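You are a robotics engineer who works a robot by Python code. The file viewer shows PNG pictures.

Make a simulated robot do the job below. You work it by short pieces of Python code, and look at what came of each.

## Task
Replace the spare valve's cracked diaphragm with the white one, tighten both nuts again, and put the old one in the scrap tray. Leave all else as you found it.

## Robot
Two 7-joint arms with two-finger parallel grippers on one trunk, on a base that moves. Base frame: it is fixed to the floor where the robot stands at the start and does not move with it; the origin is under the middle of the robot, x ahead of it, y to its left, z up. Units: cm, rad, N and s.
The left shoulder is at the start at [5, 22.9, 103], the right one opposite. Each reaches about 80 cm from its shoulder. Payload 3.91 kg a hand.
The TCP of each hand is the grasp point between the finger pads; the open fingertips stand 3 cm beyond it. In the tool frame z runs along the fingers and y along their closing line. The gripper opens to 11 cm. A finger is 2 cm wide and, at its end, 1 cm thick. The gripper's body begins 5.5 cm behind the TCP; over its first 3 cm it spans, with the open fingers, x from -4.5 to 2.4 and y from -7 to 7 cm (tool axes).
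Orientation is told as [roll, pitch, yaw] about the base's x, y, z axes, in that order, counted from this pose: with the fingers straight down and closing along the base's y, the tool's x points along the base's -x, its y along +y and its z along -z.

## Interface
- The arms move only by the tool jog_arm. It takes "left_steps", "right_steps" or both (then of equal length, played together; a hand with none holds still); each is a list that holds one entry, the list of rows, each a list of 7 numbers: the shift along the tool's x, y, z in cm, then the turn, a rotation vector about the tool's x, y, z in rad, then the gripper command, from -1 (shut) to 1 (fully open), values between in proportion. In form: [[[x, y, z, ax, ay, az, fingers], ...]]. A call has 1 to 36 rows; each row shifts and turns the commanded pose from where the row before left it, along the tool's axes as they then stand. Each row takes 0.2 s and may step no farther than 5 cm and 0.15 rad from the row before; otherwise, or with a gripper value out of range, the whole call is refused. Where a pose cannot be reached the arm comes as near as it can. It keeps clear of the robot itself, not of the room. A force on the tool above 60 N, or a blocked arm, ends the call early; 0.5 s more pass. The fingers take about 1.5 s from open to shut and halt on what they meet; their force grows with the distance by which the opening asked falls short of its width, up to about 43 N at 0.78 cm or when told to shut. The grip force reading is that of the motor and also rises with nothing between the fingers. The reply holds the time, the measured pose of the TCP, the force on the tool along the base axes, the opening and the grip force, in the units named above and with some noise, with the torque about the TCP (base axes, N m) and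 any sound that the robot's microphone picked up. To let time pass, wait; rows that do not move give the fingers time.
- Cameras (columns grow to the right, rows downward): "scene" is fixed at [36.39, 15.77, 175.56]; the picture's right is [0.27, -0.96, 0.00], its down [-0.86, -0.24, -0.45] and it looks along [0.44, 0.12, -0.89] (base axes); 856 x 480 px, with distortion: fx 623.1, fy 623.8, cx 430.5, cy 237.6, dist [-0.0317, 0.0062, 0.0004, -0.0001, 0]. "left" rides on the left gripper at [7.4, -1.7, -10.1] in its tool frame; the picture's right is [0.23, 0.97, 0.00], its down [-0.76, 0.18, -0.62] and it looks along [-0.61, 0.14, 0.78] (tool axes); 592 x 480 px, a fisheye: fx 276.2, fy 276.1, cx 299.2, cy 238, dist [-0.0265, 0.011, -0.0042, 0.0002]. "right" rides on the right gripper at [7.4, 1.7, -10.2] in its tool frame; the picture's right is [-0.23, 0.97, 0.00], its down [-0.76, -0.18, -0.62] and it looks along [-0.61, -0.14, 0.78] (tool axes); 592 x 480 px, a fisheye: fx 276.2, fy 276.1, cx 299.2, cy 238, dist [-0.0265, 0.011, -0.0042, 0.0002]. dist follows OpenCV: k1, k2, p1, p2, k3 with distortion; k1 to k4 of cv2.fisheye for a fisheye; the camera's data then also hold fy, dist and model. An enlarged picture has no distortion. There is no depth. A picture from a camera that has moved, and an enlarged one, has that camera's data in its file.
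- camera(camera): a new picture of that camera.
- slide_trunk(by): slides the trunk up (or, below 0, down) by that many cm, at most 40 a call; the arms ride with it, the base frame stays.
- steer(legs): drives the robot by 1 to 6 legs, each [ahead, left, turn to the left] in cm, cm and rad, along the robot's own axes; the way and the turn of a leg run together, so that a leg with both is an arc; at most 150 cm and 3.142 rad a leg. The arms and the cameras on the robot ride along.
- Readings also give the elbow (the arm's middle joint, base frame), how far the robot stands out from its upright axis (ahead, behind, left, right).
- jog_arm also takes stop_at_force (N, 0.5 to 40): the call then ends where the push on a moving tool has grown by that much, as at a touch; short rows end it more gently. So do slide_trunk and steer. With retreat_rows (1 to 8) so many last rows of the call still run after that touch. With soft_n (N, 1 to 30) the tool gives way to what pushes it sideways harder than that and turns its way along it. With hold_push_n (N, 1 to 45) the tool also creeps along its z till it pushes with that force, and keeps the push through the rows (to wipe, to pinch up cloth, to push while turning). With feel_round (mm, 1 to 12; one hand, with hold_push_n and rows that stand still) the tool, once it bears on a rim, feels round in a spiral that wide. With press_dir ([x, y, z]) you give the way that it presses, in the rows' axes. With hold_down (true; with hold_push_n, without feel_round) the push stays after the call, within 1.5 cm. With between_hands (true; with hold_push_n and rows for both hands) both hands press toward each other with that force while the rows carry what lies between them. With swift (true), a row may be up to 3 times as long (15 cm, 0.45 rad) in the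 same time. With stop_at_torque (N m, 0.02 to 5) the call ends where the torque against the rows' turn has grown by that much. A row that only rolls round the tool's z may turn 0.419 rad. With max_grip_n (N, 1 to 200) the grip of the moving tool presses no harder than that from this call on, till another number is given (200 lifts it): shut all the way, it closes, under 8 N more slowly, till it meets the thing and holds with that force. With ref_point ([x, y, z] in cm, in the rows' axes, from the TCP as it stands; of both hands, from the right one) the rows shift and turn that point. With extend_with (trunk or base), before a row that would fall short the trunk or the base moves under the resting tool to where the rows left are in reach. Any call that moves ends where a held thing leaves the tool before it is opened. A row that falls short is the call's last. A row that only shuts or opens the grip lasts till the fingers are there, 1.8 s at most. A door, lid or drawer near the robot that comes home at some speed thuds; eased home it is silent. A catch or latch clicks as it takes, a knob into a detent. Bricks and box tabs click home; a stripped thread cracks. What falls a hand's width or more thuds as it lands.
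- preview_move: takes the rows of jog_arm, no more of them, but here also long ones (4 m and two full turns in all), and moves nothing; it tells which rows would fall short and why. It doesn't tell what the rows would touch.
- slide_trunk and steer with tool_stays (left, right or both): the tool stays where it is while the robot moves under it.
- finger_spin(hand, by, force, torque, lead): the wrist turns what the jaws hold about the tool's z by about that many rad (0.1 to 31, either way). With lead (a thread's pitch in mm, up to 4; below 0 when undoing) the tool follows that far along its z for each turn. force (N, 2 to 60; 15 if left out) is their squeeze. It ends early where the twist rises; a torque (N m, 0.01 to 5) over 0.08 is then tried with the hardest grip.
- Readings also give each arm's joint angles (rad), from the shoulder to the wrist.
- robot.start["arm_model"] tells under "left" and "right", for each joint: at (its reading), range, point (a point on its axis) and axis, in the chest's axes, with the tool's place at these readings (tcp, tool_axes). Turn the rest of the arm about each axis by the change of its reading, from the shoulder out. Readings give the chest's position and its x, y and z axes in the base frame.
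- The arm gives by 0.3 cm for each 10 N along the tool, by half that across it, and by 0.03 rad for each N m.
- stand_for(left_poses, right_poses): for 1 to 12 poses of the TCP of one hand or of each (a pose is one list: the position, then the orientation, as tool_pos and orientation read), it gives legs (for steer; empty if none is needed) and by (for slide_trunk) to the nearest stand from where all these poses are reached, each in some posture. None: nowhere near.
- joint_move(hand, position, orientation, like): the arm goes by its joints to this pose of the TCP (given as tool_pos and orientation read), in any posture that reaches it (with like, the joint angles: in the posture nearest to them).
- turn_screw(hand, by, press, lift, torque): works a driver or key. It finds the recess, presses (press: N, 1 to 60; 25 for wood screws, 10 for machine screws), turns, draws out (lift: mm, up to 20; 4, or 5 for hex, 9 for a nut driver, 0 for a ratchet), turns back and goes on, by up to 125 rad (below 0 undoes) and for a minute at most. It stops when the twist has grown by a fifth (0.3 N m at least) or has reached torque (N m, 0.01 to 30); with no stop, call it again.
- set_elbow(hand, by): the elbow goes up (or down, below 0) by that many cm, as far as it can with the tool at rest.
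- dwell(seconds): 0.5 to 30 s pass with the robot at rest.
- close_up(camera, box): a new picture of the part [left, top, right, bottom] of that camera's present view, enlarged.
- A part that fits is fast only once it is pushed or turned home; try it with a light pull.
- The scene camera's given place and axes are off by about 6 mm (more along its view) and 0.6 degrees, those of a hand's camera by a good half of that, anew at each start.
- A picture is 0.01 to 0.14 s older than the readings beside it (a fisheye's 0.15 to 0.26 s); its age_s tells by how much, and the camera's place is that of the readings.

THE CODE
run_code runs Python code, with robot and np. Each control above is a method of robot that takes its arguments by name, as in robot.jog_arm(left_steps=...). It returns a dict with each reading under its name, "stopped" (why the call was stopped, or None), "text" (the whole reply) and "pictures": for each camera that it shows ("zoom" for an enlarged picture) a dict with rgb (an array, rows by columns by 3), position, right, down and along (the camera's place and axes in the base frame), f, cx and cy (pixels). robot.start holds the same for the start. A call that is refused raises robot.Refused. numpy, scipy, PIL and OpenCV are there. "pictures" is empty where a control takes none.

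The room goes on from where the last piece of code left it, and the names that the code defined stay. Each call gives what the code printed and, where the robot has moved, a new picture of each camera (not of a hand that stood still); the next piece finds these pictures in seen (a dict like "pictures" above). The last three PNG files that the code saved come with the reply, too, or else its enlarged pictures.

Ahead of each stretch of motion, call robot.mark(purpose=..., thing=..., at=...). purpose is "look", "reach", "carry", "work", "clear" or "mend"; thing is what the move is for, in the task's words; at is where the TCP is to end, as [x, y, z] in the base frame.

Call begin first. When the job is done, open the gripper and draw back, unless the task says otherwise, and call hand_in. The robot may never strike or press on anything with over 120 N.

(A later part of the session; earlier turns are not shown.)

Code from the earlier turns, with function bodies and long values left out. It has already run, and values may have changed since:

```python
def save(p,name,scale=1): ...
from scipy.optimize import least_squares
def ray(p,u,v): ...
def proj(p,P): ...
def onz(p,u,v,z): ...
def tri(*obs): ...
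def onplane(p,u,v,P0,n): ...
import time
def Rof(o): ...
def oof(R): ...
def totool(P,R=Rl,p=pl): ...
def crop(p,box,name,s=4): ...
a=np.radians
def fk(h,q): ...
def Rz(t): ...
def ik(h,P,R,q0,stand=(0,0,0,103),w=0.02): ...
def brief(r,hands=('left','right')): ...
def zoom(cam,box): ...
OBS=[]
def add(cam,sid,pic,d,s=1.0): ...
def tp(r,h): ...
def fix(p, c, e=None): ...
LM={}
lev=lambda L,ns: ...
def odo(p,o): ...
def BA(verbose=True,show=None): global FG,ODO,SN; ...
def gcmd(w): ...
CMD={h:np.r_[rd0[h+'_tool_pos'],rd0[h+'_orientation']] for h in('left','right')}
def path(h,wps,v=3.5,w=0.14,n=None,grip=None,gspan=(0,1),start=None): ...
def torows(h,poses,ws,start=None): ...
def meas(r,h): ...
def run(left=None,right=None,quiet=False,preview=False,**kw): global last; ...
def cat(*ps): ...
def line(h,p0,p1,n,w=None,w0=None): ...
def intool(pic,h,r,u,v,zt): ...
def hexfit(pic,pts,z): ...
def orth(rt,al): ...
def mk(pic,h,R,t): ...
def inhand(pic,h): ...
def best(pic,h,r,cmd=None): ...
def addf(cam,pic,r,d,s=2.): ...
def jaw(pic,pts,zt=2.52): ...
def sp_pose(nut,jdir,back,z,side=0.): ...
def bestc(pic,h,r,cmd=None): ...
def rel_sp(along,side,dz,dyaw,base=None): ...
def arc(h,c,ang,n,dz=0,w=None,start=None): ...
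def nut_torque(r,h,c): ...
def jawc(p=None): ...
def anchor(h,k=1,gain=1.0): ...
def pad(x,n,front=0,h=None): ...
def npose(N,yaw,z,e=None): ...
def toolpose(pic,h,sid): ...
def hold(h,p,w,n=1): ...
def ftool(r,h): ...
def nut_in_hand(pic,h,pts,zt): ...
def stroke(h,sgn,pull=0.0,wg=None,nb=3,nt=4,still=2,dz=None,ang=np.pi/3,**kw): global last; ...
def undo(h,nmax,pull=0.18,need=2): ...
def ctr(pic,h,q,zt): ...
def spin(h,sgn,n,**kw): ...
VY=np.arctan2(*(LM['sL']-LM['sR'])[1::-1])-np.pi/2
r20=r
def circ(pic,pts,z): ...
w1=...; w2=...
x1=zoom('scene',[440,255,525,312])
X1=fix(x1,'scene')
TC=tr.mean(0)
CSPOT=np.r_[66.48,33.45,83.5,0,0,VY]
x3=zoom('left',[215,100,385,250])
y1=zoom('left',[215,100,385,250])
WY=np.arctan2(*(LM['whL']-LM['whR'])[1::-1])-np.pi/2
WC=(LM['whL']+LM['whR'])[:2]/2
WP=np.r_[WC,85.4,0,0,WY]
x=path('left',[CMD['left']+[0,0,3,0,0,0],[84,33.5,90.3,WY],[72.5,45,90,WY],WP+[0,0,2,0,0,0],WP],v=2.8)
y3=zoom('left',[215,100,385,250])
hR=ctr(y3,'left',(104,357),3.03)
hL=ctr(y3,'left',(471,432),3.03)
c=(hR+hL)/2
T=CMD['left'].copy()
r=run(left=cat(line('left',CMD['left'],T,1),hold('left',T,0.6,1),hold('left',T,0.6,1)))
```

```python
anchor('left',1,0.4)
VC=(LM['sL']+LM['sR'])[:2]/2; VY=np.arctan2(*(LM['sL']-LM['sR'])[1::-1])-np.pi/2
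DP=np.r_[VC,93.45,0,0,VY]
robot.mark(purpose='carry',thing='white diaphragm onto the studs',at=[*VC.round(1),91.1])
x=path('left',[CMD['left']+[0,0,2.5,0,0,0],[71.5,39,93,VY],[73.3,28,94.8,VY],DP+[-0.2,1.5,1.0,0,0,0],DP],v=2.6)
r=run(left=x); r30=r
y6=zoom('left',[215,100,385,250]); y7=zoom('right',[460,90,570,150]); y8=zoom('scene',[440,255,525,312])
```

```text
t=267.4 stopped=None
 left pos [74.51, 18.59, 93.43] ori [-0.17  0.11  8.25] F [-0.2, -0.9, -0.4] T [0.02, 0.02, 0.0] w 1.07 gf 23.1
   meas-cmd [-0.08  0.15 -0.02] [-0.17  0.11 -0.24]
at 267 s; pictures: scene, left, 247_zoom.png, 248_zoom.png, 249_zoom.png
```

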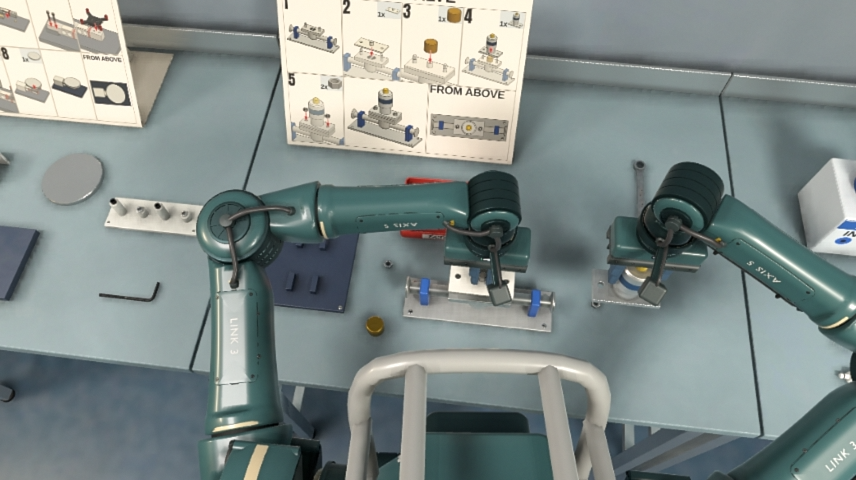

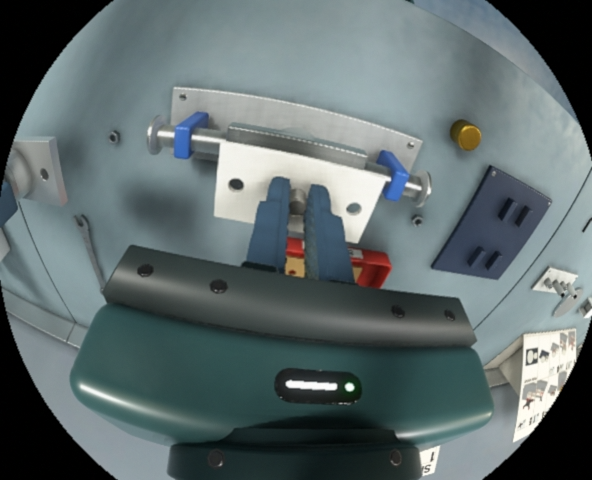

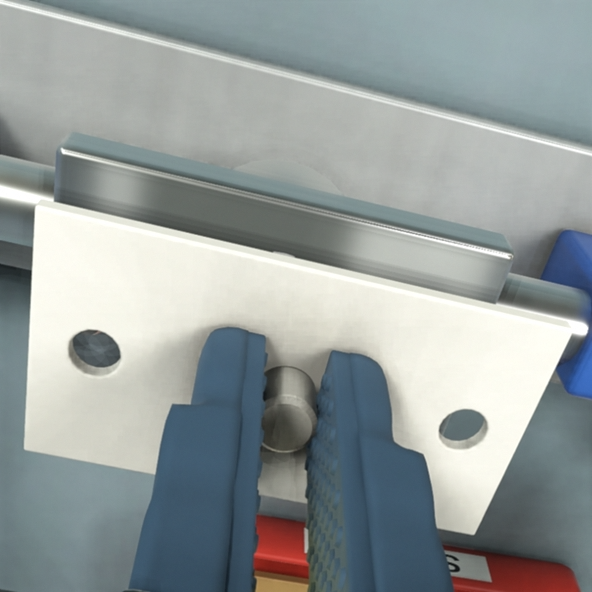

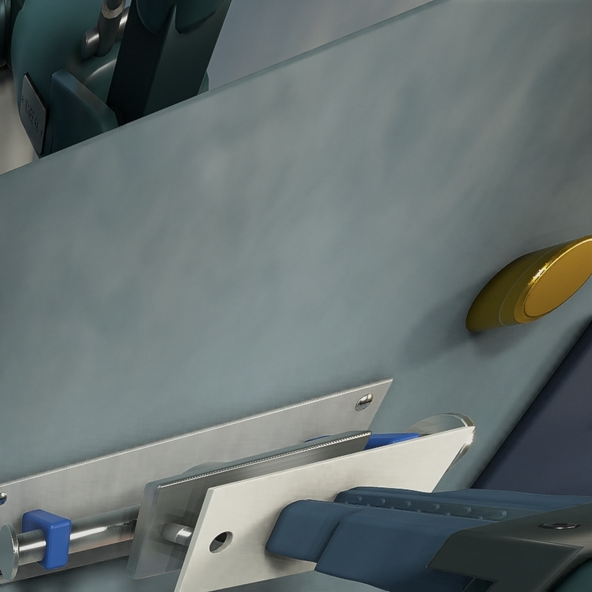

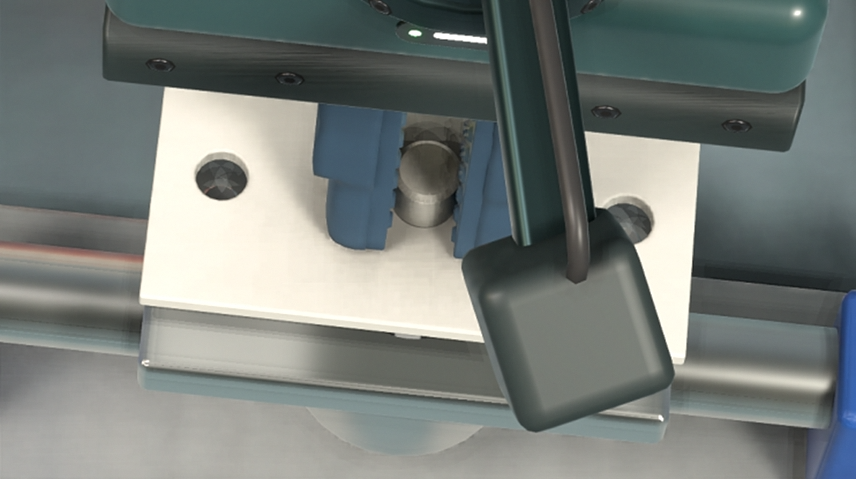

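```python
y9=zoom('left',[160,70,440,170])
Y6=best(y6,'left',r30,CMD['left']); Y7=best(y7,'right',r30,CMD['right'])
add('left','l30',Y6,dict(k30hR=(95,352),k30hL=(463,430),k30NR=(35,206),k30NL=(573,329)),1.5)
add('right','r20',best(y7,'right',r20,CMD['right']),dict(k30hR=(221,542),k30NR=(212,490),k30NL=(475,429),vNL=(364,402)),2)
add('scene','s',y8,dict(k30hL=(221,176),k30hR=(628,220),k30NL=(141,299),k30NR=(685,358)),2)
```

```text
at 267 s; pictures: 251_zoom.png
```

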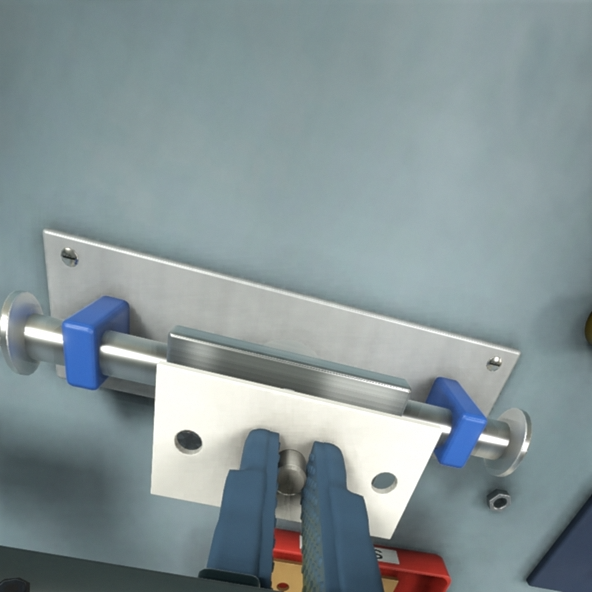

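```python
add('left','l30',best(y9,'left',r30,CMD['left']),dict(vNR=(69,257),vNL=(494,364)),0.8)
BA(show=['sL','sR','k30hL','k30hR','k30NL','k30NR']); print(SN['l30'])
for s_,h_ in (('sL','k30hL'),('sR','k30hR')): print(s_,LM[s_]-LM[h_])
Y8=fix(y8,'scene'); zz=(LM['k30hL'][2]+LM['k30hR'][2])/2
print('scene only',onz(X1:=fix(x1,'scene'),219,201,LM['sL'][2])-onz(Y8,221,176,zz),onz(X1,622,244,LM['sL'][2])-onz(Y8,628,220,zz))
```

```text
rms 0.8229234866158818 finger [0.977 0.069 3.018] odo [ 0.014 -0.077  0.001]
scene [ 0.301 -0.144  0.32 ] [ 0.539 -0.201  0.253]
left [ 0.054  0.172 -0.8  ] [-0.053  0.129 -0.078]
right [ 0.02   0.158 -0.02 ] [-0.271 -0.184 -0.118]
sL [74.071 21.991 89.443] [0.026 0.026 0.083]
sR [75.129 14.906 89.443] [0.025 0.024 0.083]
k30hL [73.977 21.993 90.723] [0.079 0.051 0.172]
k30hR [74.987 15.024 90.706] [0.058 0.047 0.129]
k30NL [71.397 22.771 90.742] [0.041 0.045 0.105]
k30NR [72.808 13.525 90.602] [0.049 0.042 0.124]
  big left l9 whR [-3.833  0.236]
  big right r20 k30NL [-0.87  -2.418]
  big scene s k30hR [-4.07   0.286]
  big scene s k30NR [-3.86  -1.442]
  big left l30 vNR [2.377 0.849]
  big left l30 vNL [5.301 0.389]
[-0.049  0.03   0.054  0.002  0.     0.   ]
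sL [ 0.094 -0.003 -1.279]
sR [ 0.141 -0.118 -1.263]
scene only [ 0.077  0.012 -1.271] [ 0.092 -0.005 -1.271]
at 267 s; pictures: none, as the robot has not moved
```

```python
OBS[:]=[o for o in OBS if not (o[3].startswith('k30') or o[1]=='l30' or (o[1]=='r20' and o[3]=='vNL'))]
for k in list(LM):
    if k.startswith('k30'): LM.pop(k)
BA(verbose=False)
ZB=87.55
for nm,pic,zt,cs,hs,zh in [('old',y1,93.72-ZB,[(87,153),(542,263)],[(96,341),(467,416)],3.2),('white',y6,93.43-ZB,[(58,148),(514,257)],[(95,352),(463,430)],3.18)]:
    c=[ctr(pic,'left',q,zt) for q in cs]; h=[ctr(pic,'left',q,zh) for q in hs]
    print(nm,'corners',c,'mid',(c[0]+c[1])/2,'len',np.linalg.norm(c[0]-c[1]),'holes',h,(h[0]+h[1])/2)
for nm,pic,zT,ss in [('x3',x3,90.95,[(84,390),(487,460)]),('w2',w2,94.33,[(118,306),(462,381)]),('w1',w1,91.39,[(89,375),(489,453)])]:
    s=[ctr(pic,'left',q,zT-89.5) for q in ss]; print(nm,'studs',s,(s[0]+s[1])/2,np.linalg.norm(s[0]-s[1]))
Y8=fix(y8,'scene'); X1=fix(x1,'scene')
for zz in (90.25,90.7): print(zz,onz(X1,219,201,89.5)-onz(Y8,221,176,zz),onz(X1,622,244,89.5)-onz(Y8,628,220,zz),np.linalg.norm(onz(Y8,141,299,zz)-onz(Y8,685,358,zz)))
print(np.linalg.norm(onz(X1,142,366,87.85)-onz(X1,675,416,87.85)))
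ya=zoom('scene',[448,264,470,284]); yb=zoom('left',[222,170,252,200])
```

```text
old corners [array([ 2.379, -4.512]), array([2.353, 4.892])] mid [2.366 0.19 ] len 9.40403594208359 holes [array([ 0.061, -3.594]), array([0.108, 3.579])] [ 0.084 -0.007]
white corners [array([ 2.436, -5.002]), array([2.432, 4.174])] mid [ 2.434 -0.414] len 9.176000871839541 holes [array([-0.157, -3.59 ]), array([-0.203,  3.609])] [-0.18  0.01]
x3 studs [array([ 0.074, -3.472]), array([0.287, 3.591])] [0.18 0.06] 7.0662110073221
w2 studs [array([ 0.032, -3.458]), array([0.006, 3.781])] [0.019 0.161] 7.239046691381401
w1 studs [array([ 0.113, -3.476]), array([0.173, 3.758])] [0.143 0.141] 7.234248820713868
90.25 [-0.152 -0.026 -0.75 ] [-0.142  0.001 -0.75 ] 9.53412648855361
90.7 [ 0.047  0.009 -1.2  ] [ 0.062 -0.002 -1.2  ] 9.483671088458571
9.53700775345164
at 267 s; pictures: 252_zoom.png, 253_zoom.png
```

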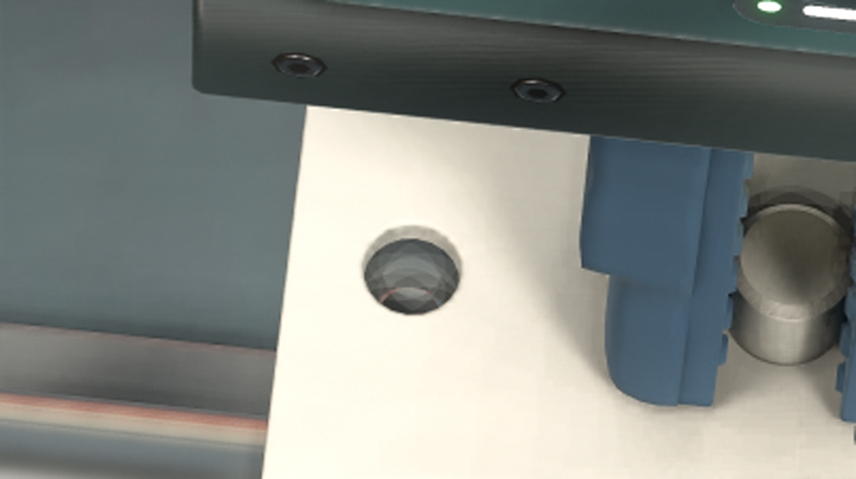

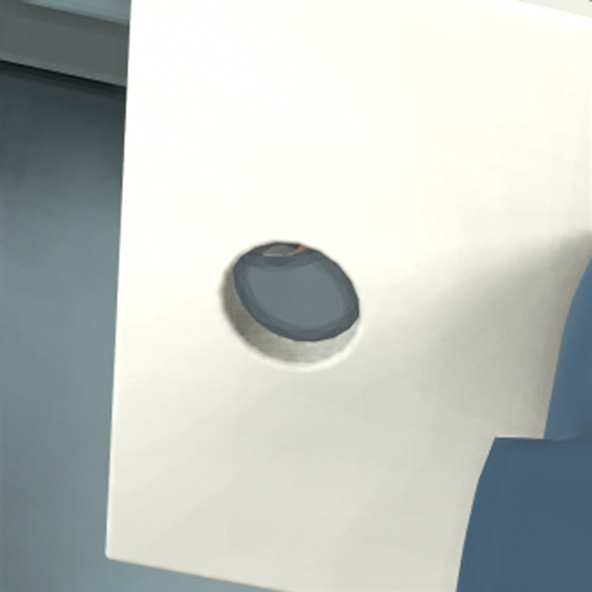

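```python
y6=zoom('left',[215,100,385,250])
_z=robot.close_up
def zoom(cam,box,settle=False):
    if settle: time.sleep(0.35)
    return robot.close_up(camera=cam,box=box)['pictures']['zoom']
yc=zoom('right',[470,110,520,150])
save(y1,'old_lift.png')
```

```text
at 267 s; pictures: old_lift.png
```

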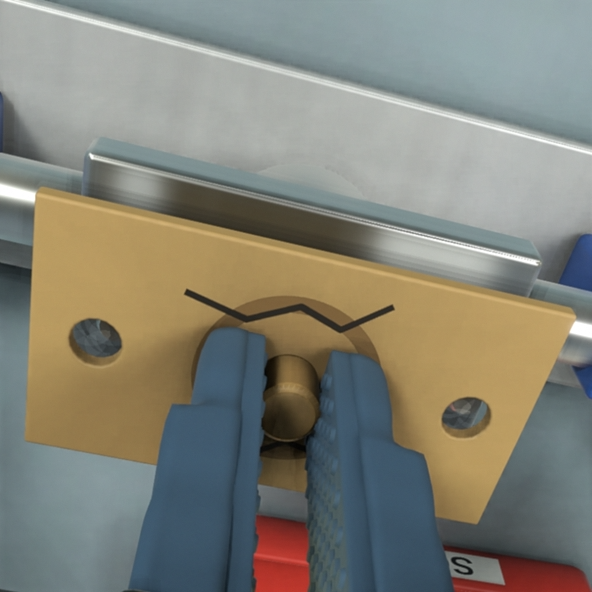

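```python
save(y6,'y6.png'); save(yc,'yc.png')
```

```text
at 267 s; pictures: y6.png, yc.png
```

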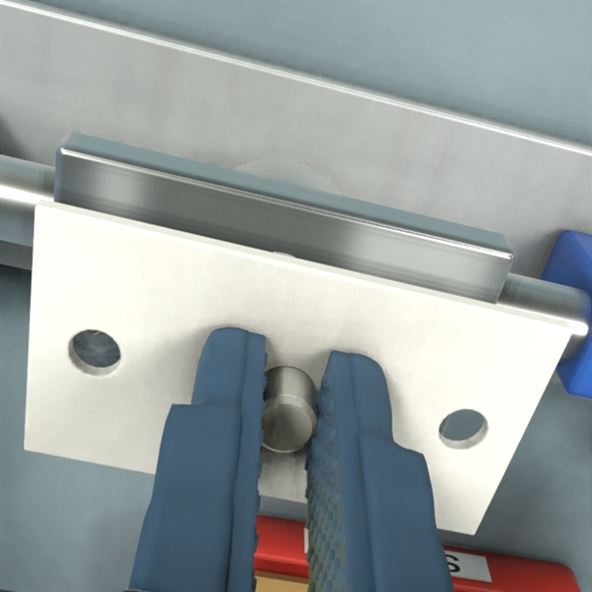

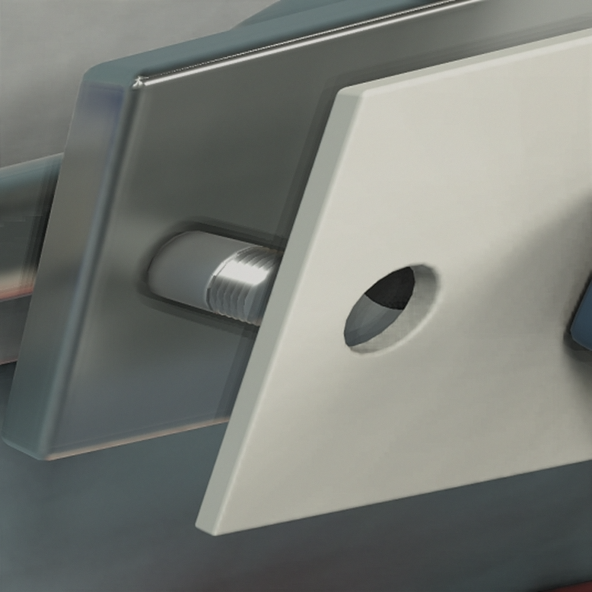

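```python
r=robot.dwell(seconds=0.5); brief(r); r31=r
y6=zoom('left',[215,100,385,250]); yb=zoom('left',[222,170,252,200]); ya=zoom('scene',[440,255,525,312])
```

```text
t=267.9 stopped=None
 left pos [74.49, 18.6, 93.45] ori [-0.4   0.    8.19] F [-0.1, 0.7, -0.4] T [0.0, 0.0, -0.01] w 1.07 gf 23.3
 right pos [77.74, -2.07, 98.61] ori [-0.06 -0.17  8.48] F [-0.4, -0.4, -3.8] T [-0.02, 0.01, 0.02] w 4.57 gf 39.0
at 268 s; pictures: scene, 257_zoom.png, 258_zoom.png, 259_zoom.png
```

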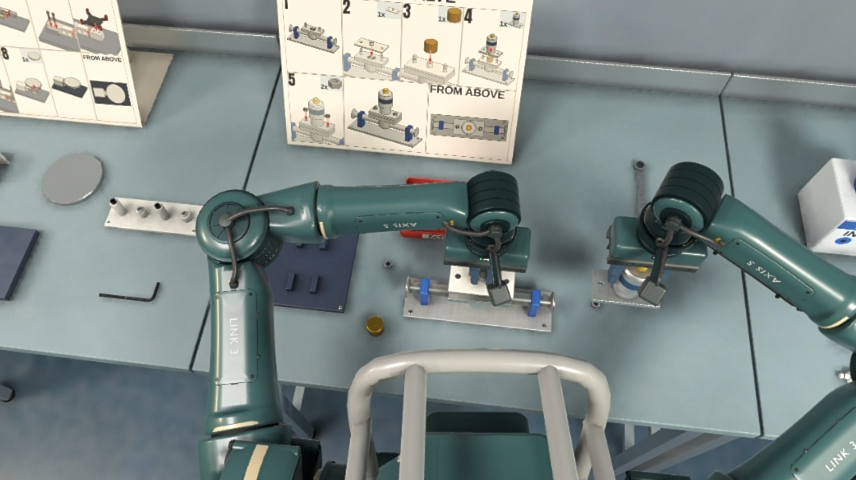

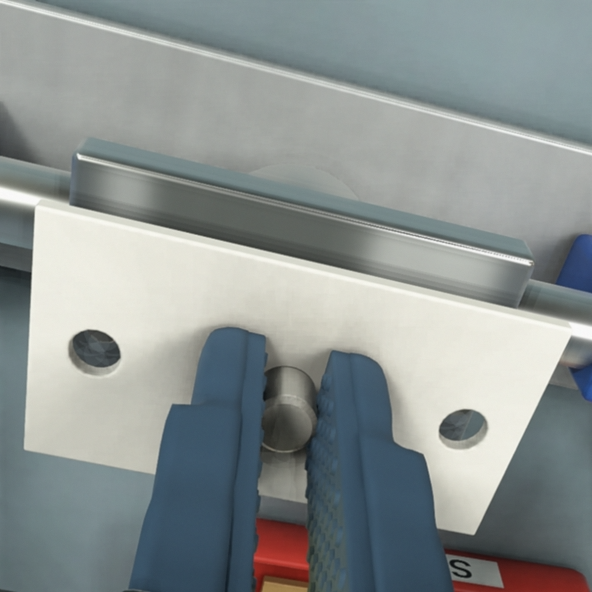

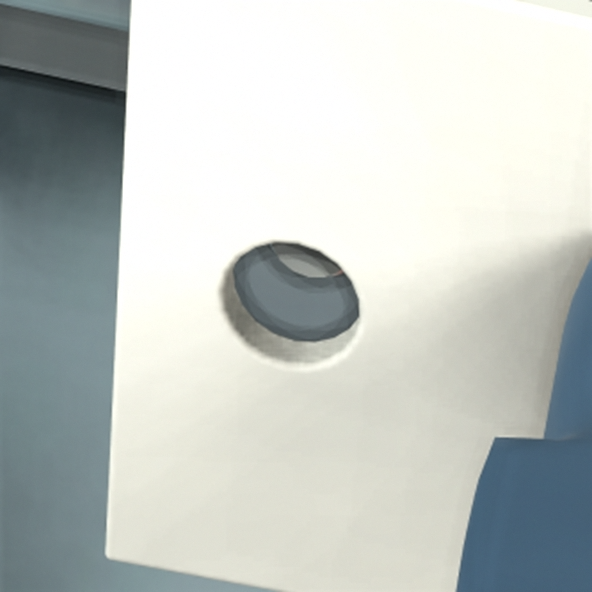

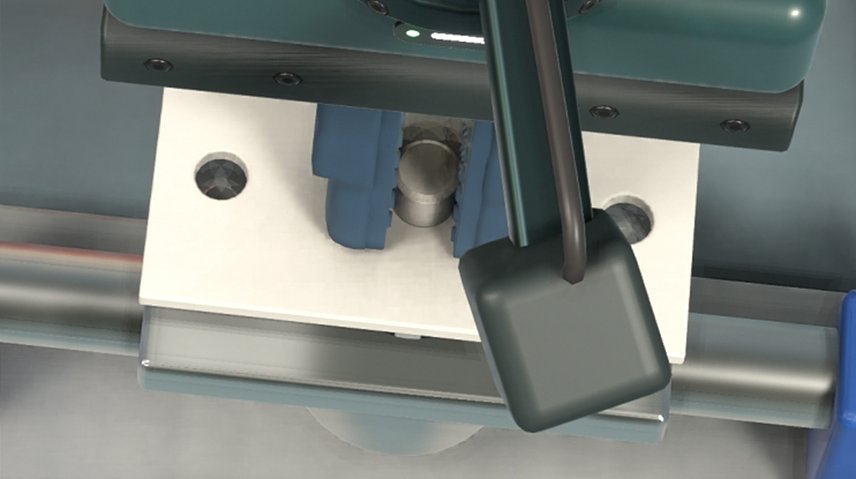

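```python
c=[ctr(y6,'left',q,93.44-ZB) for q in [(73,153),(536,262)]]; h=[ctr(y6,'left',q,3.18) for q in [(95,352),(463,430)]]
print(c,(c[0]+c[1])/2,np.linalg.norm(c[0]-c[1]),h)
p=inhand(yb,'left')
for zt in (3.85,3.94,4.05):
    P=np.array([onz(p,*q,zt)[:2] for q in [(272,248),(283,263),(300,274),(320,278),(342,273)]])
    s=least_squares(lambda x:np.linalg.norm(P-x,axis=1)-0.33,P.mean(0)+[0.3,0]); print(zt,'stud',s.x,s.fun.round(2))
print('hole',ctr(yb,'left',(291,304),3.18))
```

```text
[array([ 2.407, -4.723]), array([2.434, 4.656])] [ 2.421 -0.034] 9.379038863337756 [array([-0.157, -3.59 ]), array([-0.203,  3.609])]
3.85 stud [ 0.022 -3.576] [ 0.  0.  0. -0.  0.]
3.94 stud [-0.028 -3.588] [ 0.  0. -0. -0.  0.]
4.05 stud [-0.089 -3.603] [ 0.  0. -0. -0.  0.]
hole [-0.178 -3.6  ]
at 268 s; pictures: none, as the robot has not moved
```

```python
CMD['left']=np.r_[74.50,18.59,93.44,a(-0.25),0,a(8.22)]
T=CMD['left'].copy(); T[:3]+=Rof(T[3:])@[0.16,-0.01,0]; T[2]-=0.15; T[3]=0; T[5]+=a(0.25)
A_=T.copy(); A_[2]=92.5; B_=T.copy(); B_[2]=91.4; C_=T.copy(); C_[2]=90.6
r=run(left=cat(line('left',CMD['left'],T,1),line('left',T,A_,5),line('left',A_,B_,4),line('left',B_,C_,8)),stop_at_force=2.5); r32=r
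ya=zoom('scene',[440,255,525,312]); y6=zoom('left',[215,100,385,250]); yc=zoom('right',[460,90,570,150])
```

```text
t=270.2 stopped=stopped in row 9 (left hand): the force on the tool changed by as much as was asked; the commanded pose now lies on the row's line, as far along as the tool got
 left pos [74.41, 18.27, 92.08] ori [ 0.17 -0.29  8.54] F [-0.4, 0.5, -0.4] T [0.02, -0.02, -0.01] w 1.07 gf 22.6
   meas-cmd [0. 0. 0.] [0. 0. 0.]
at 270 s; pictures: scene, left, 262_zoom.png, 263_zoom.png, 264_zoom.png
```

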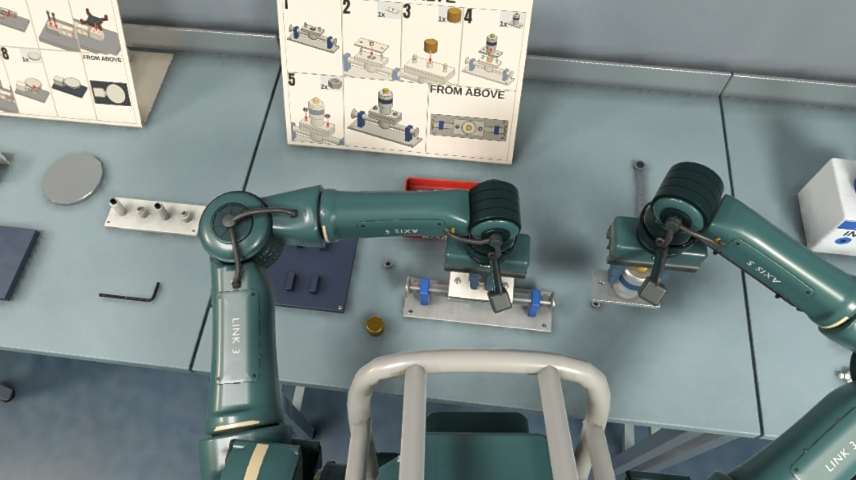

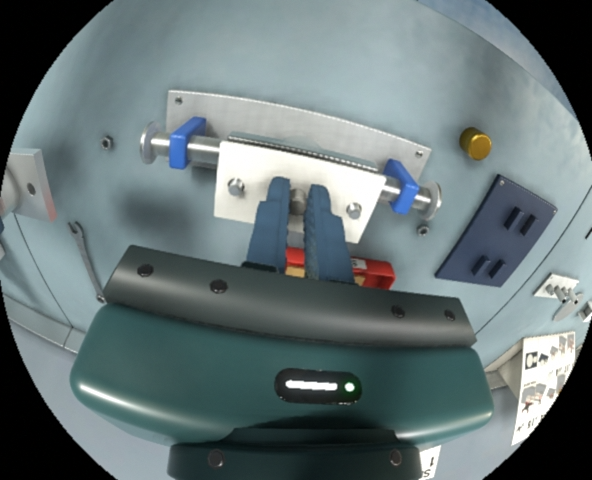

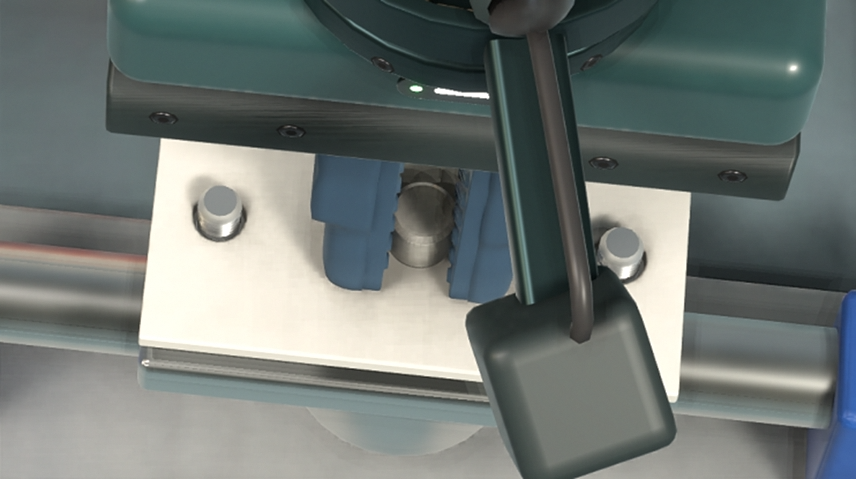

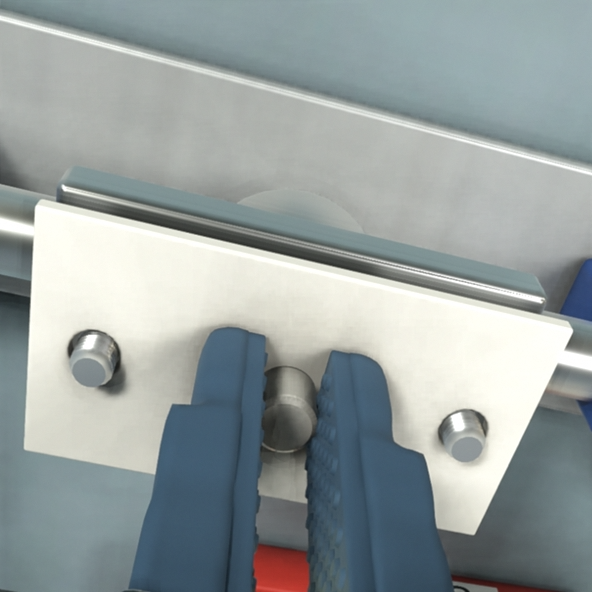

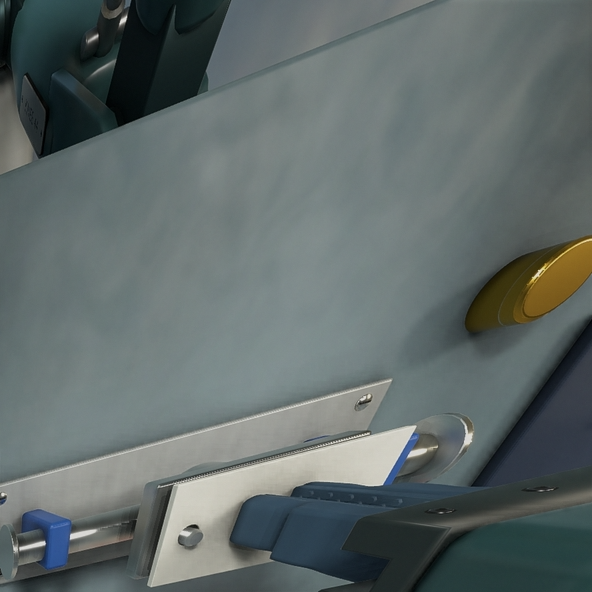

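```python
B_=CMD['left'].copy(); B_[2]=91.4; C_=B_.copy(); C_[2]=90.6
r=run(left=cat(line('left',CMD['left'],B_,4),line('left',B_,C_,8)),stop_at_force=4); r33=r
ya=zoom('scene',[440,255,525,312]); y6=zoom('left',[215,100,385,250]); yc=zoom('right',[460,90,570,150])
```

```text
t=273.3 stopped=stopped in row 12 (left hand): the force on the tool changed by as much as was asked; the commanded pose now lies on the row's line, as far along as the tool got
 left pos [74.44, 18.41, 91.07] ori [ 0.17 -0.29  8.54] F [-0.3, -0.3, 0.9] T [-0.03, 0.01, 0.02] w 1.07 gf 23.1
   meas-cmd [0. 0. 0.] [0. 0. 0.]
at 273 s; pictures: scene, left, 267_zoom.png, 268_zoom.png, 269_zoom.png
```

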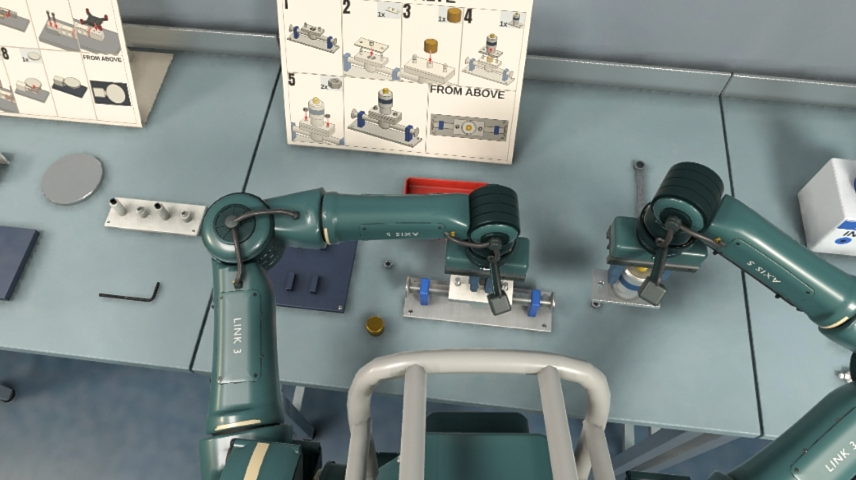

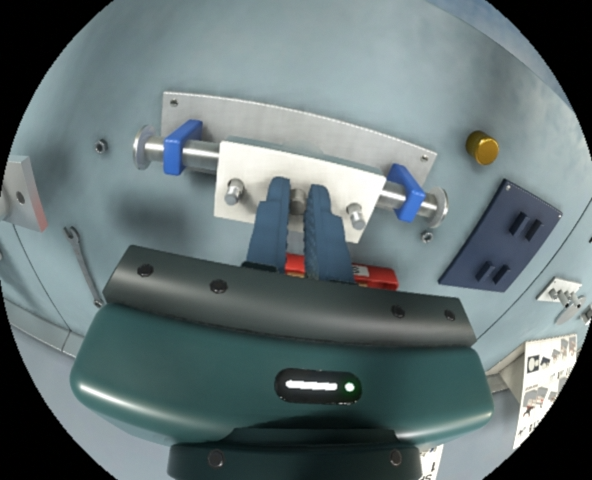

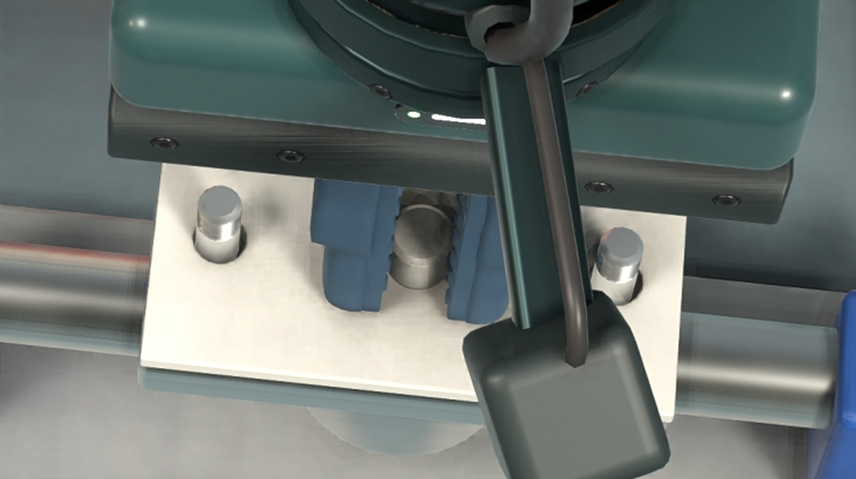

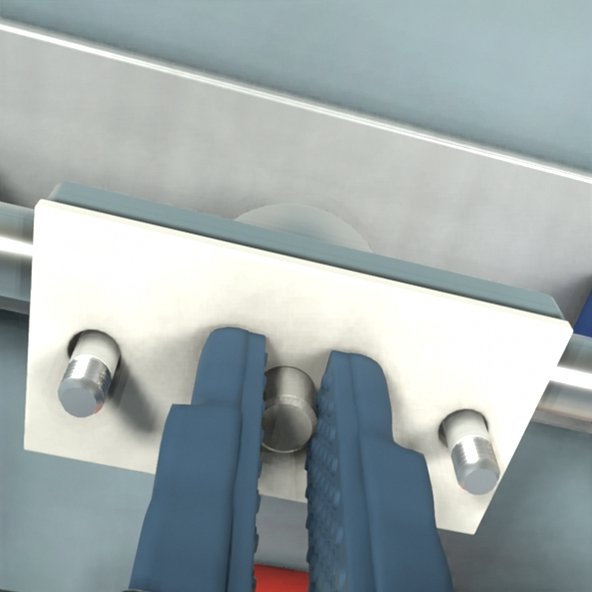

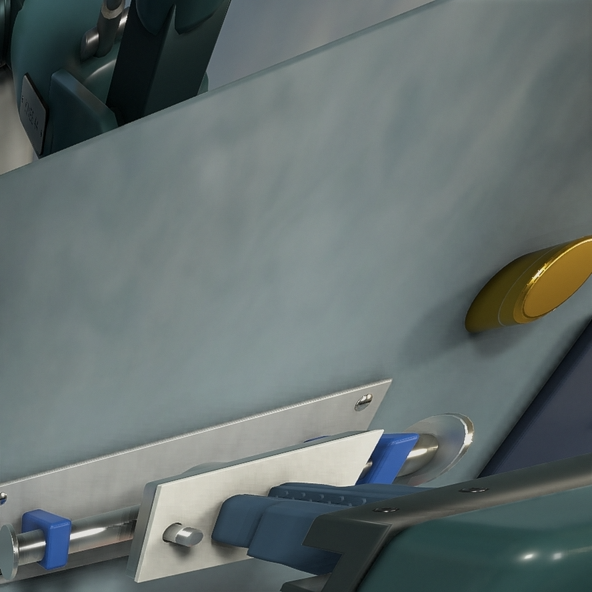

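```python
def still(x,k=2): return pad(x,len(x[0])+k)
robot.mark(purpose='clear',thing='white diaphragm',at=[74.4,18.4,94])
r=run(left=hold('left',CMD['left'],2.3,1),quiet=True); anchor('left',1,0.5)
robot.mark(purpose='reach',thing='brass compressor',at=CSPOT[:3].round(1).tolist())
x=path('left',[CMD['left']+[0,0,2.4,0,0,0],[71,25,94.3,VY],CSPOT+[0.3,-0.6,6.5,0,0,0],CSPOT+[0,0,3.2,0,0,0],CSPOT+[0,0,0.05,0,0,0]],v=2.6,grip=4.0,gspan=(0.3,0.6))
r=run(left=still(x,1)); r34=r
aa=zoom('left',[215,100,385,250]); ab=zoom('scene',[440,255,525,312]); ac=zoom('right',[460,90,570,150])
```

```text
t=276.9 stopped=None
 left pos [66.47, 33.48, 83.48] ori [-0.23  0.    8.59] F [0.8, -1.1, -0.2] T [-0.01, 0.01, 0.03] w 3.97 gf 0.0
   meas-cmd [-0.01  0.03 -0.07] [-0.23  0.    0.09]
at 277 s; pictures: scene, left, 273_zoom.png, 274_zoom.png, 275_zoom.png
```

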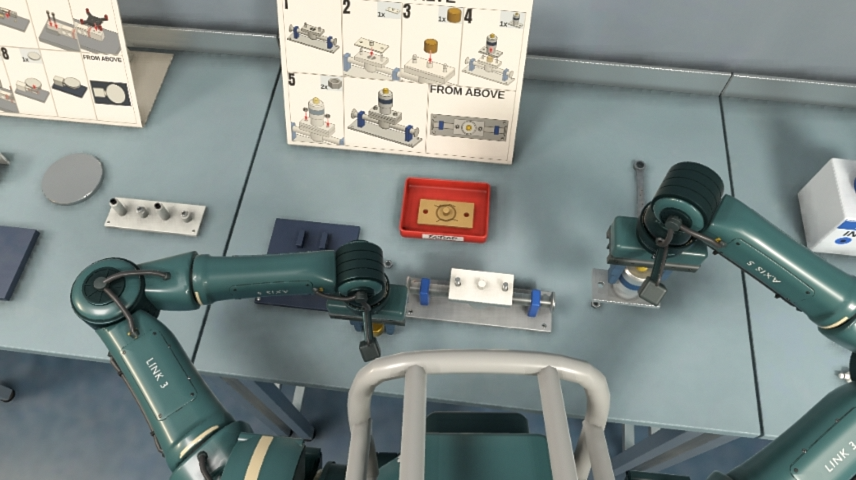

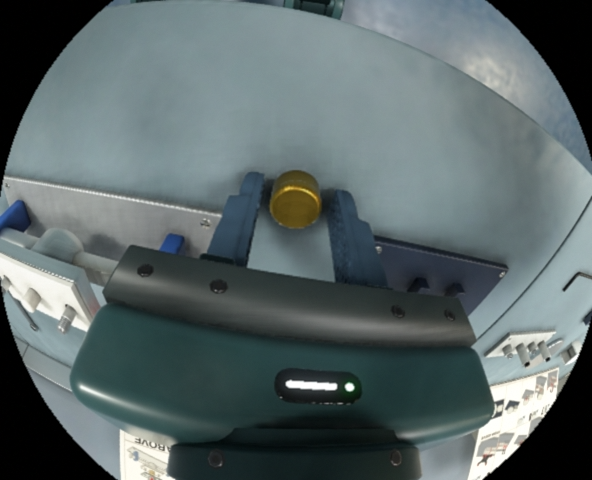

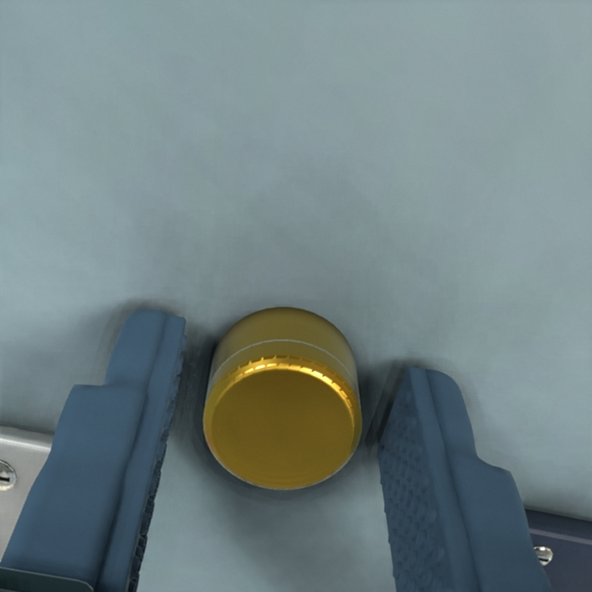

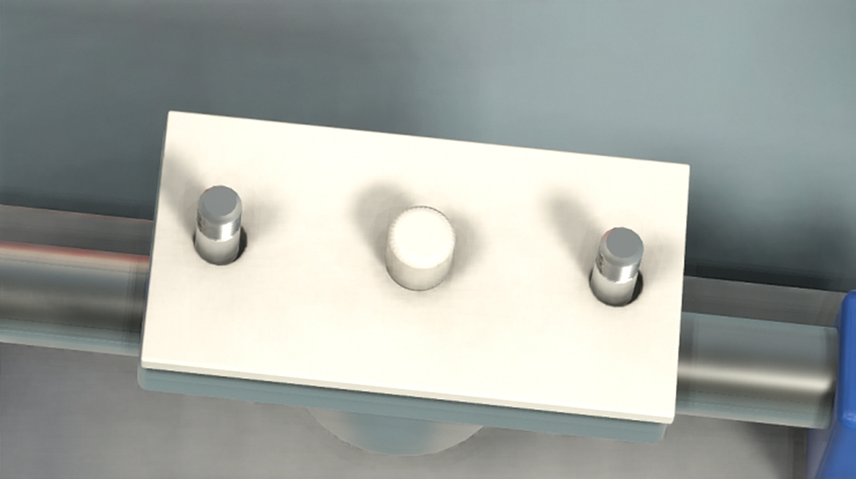

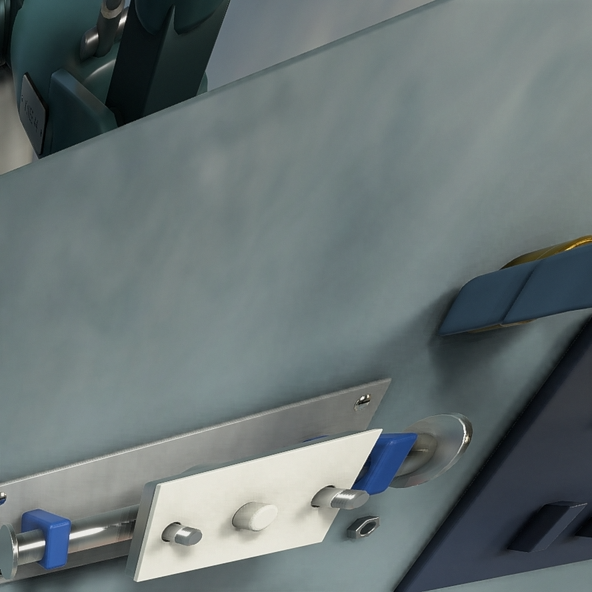

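```python
T=CMD['left'].copy(); T[:3]+=Rof(T[3:])@[-0.05,-0.08,0]
r=run(left=cat(line('left',CMD['left'],T,1),hold('left',T,2.3,1)))
anchor('left',2,0.5)
KW=onz(fix(ab,'scene'),421.5,234,89.0)[:2]; SM=(onz(fix(ab,'scene'),219,201,89.5)+onz(fix(ab,'scene'),622,244,89.5))[:2]/2; print(KW,SM,KW-SM)
HP=np.r_[KW,93.1,0,0,VY]
robot.mark(purpose='carry',thing='brass compressor onto the white diaphragm',at=[*KW.round(1),91.3])
x=path('left',[CMD['left']+[0,0,4,0,0,0],[68.3,30.3,93,VY],[72.8,22,94.8,VY],HP+[-0.1,0.2,1.0,0,0,0],HP],v=2.4)
r=run(left=still(x,2)); r35=r
ad=zoom('left',[215,100,385,250]); ae=zoom('scene',[440,255,525,312])
```

```text
t=277.8 stopped=None
 left pos [66.51, 33.34, 83.36] ori [-0.23  0.    8.59] F [-1.1, -0.8, 0.0] T [-0.03, 0.01, 0.0] w 2.75 gf 25.0
   meas-cmd [-0.03 -0.04 -0.19] [-0.23  0.    0.09]
[74.575 18.372] [74.566 18.431] [ 0.009 -0.059]
t=280.9 stopped=None
 left pos [74.55, 18.52, 92.92] ori [-0.06  0.11  8.65] F [1.2, 0.7, 0.1] T [-0.02, -0.02, -0.01] w 2.75 gf 24.8
   meas-cmd [-0.03  0.15 -0.18] [-0.06  0.11  0.17]
at 281 s; pictures: scene, left, 279_zoom.png, 280_zoom.png
```

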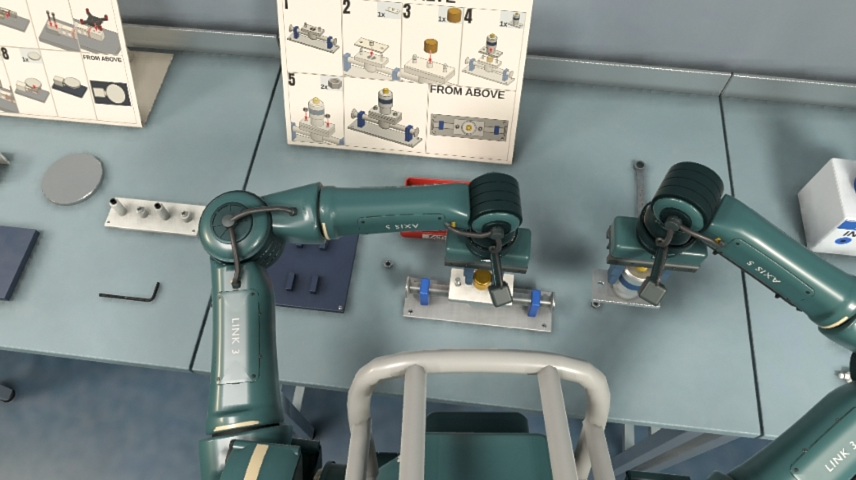

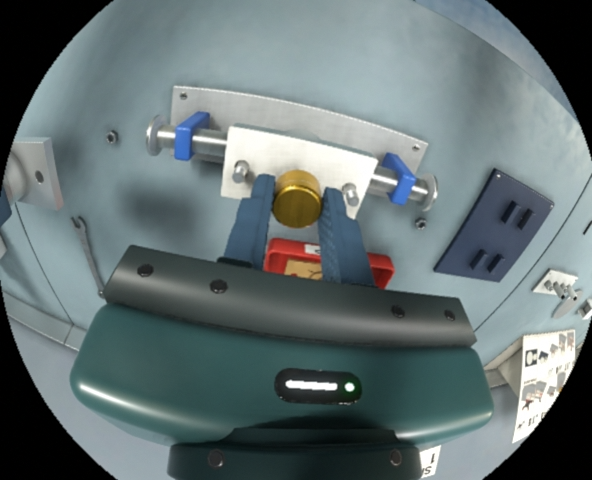

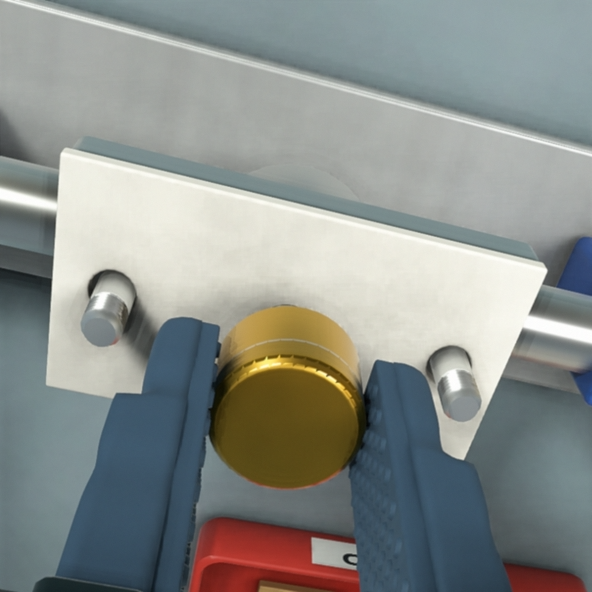

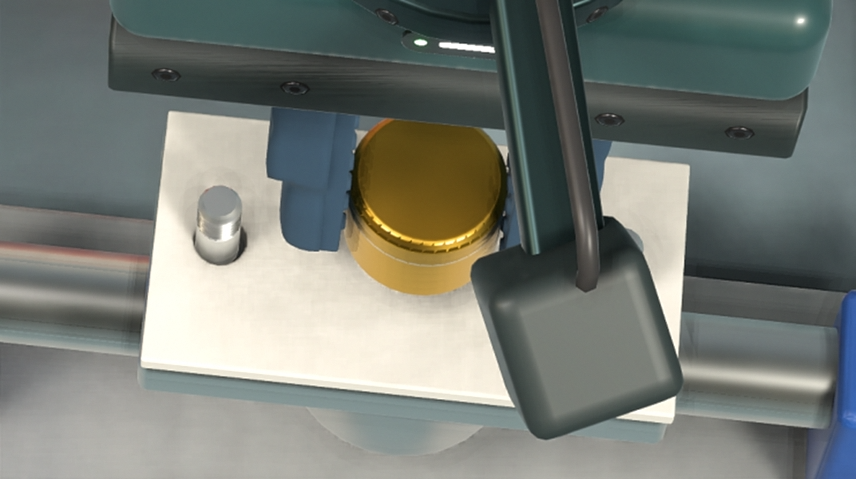

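```python
def studs(pic,h,a_,b_,L=7.16):
    p=inhand(pic,h)
    from scipy.optimize import brentq
    f=lambda z:np.linalg.norm(onz(p,*a_,z)-onz(p,*b_,z))-L
    z=brentq(f,-2,15); A,B=onz(p,*a_,z),onz(p,*b_,z); return z,(A+B)[:2]/2,np.degrees(np.arctan2(*(B-A)[:2]))
print('now',studs(ad,'left',(100,331),(463,406)),[ctr(ad,'left',q,92.95-89.5) for q in [(100,331),(463,406)]])
print('w1',studs(w1,'left',(89,375),(489,453)))
circ(inhand(ad,'left'),[(209,420),(230,376),(286,355),(343,378),(366,425),(345,467),(285,488),(230,467)],1.52)
circ(inhand(ad,'left'),[(228,333),(255,312),(288,306),(325,316),(350,340)],3.45)
circ(inhand(w1,'left'),[(209,417),(230,372),(286,351),(343,374),(366,421),(345,464),(285,485),(230,464)],1.55)
E=fix(ae,'scene'); circ(E,[(348,245),(368,277),(400,292),(430,295),(460,287)],89.5); circ(E,[(352,185),(372,232),(428,252),(485,232),(506,185),(375,128)],91.45)
```

```text
now (3.593664932457571, array([ 0.08 , -0.013]), np.float64(0.20545886938930905)) [array([ 0.144, -3.574]), array([0.169, 3.515])]
w1 (1.7598405465992322, array([0.221, 0.123]), np.float64(0.4718483446005067))
circle [ 0.124 -0.007  1.348] 0.026
circle [ 0.086 -0.02   1.366] 0.005
circle [ 0.174 -0.019  1.351] 0.025
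circle [74.507 18.421  1.353] 0.023
circle [74.5   18.404  1.357] 0.035
at 281 s; pictures: none, as the robot has not moved
```

```python
CMD['left'][:3]+=[-0.03,0.12,-0.12]
T=CMD['left']+[0.03,-0.06,-0.1,0,0,0]
B_=T.copy(); B_[2]=91.7; C_=T.copy(); C_[2]=90.9
r=run(left=cat(line('left',CMD['left'],T,1),line('left',T,B_,7),line('left',B_,C_,8)),stop_at_force=4); r36=r
ad=zoom('left',[215,100,385,250]); ac=zoom('right',[460,90,570,150])
```

```text
t=284.6 stopped=stopped in row 16 (left hand): the force on the tool changed by as much as was asked; the commanded pose now lies on the row's line, as far along as the tool got
 left pos [74.68, 18.42, 91.44] ori [-0.17  0.11  8.65] F [0.1, 0.1, 1.1] T [0.01, -0.03, -0.02] w 2.75 gf 25.4
   meas-cmd [0. 0. 0.] [0. 0. 0.]
at 285 s; pictures: scene, left, 283_zoom.png, 284_zoom.png
```

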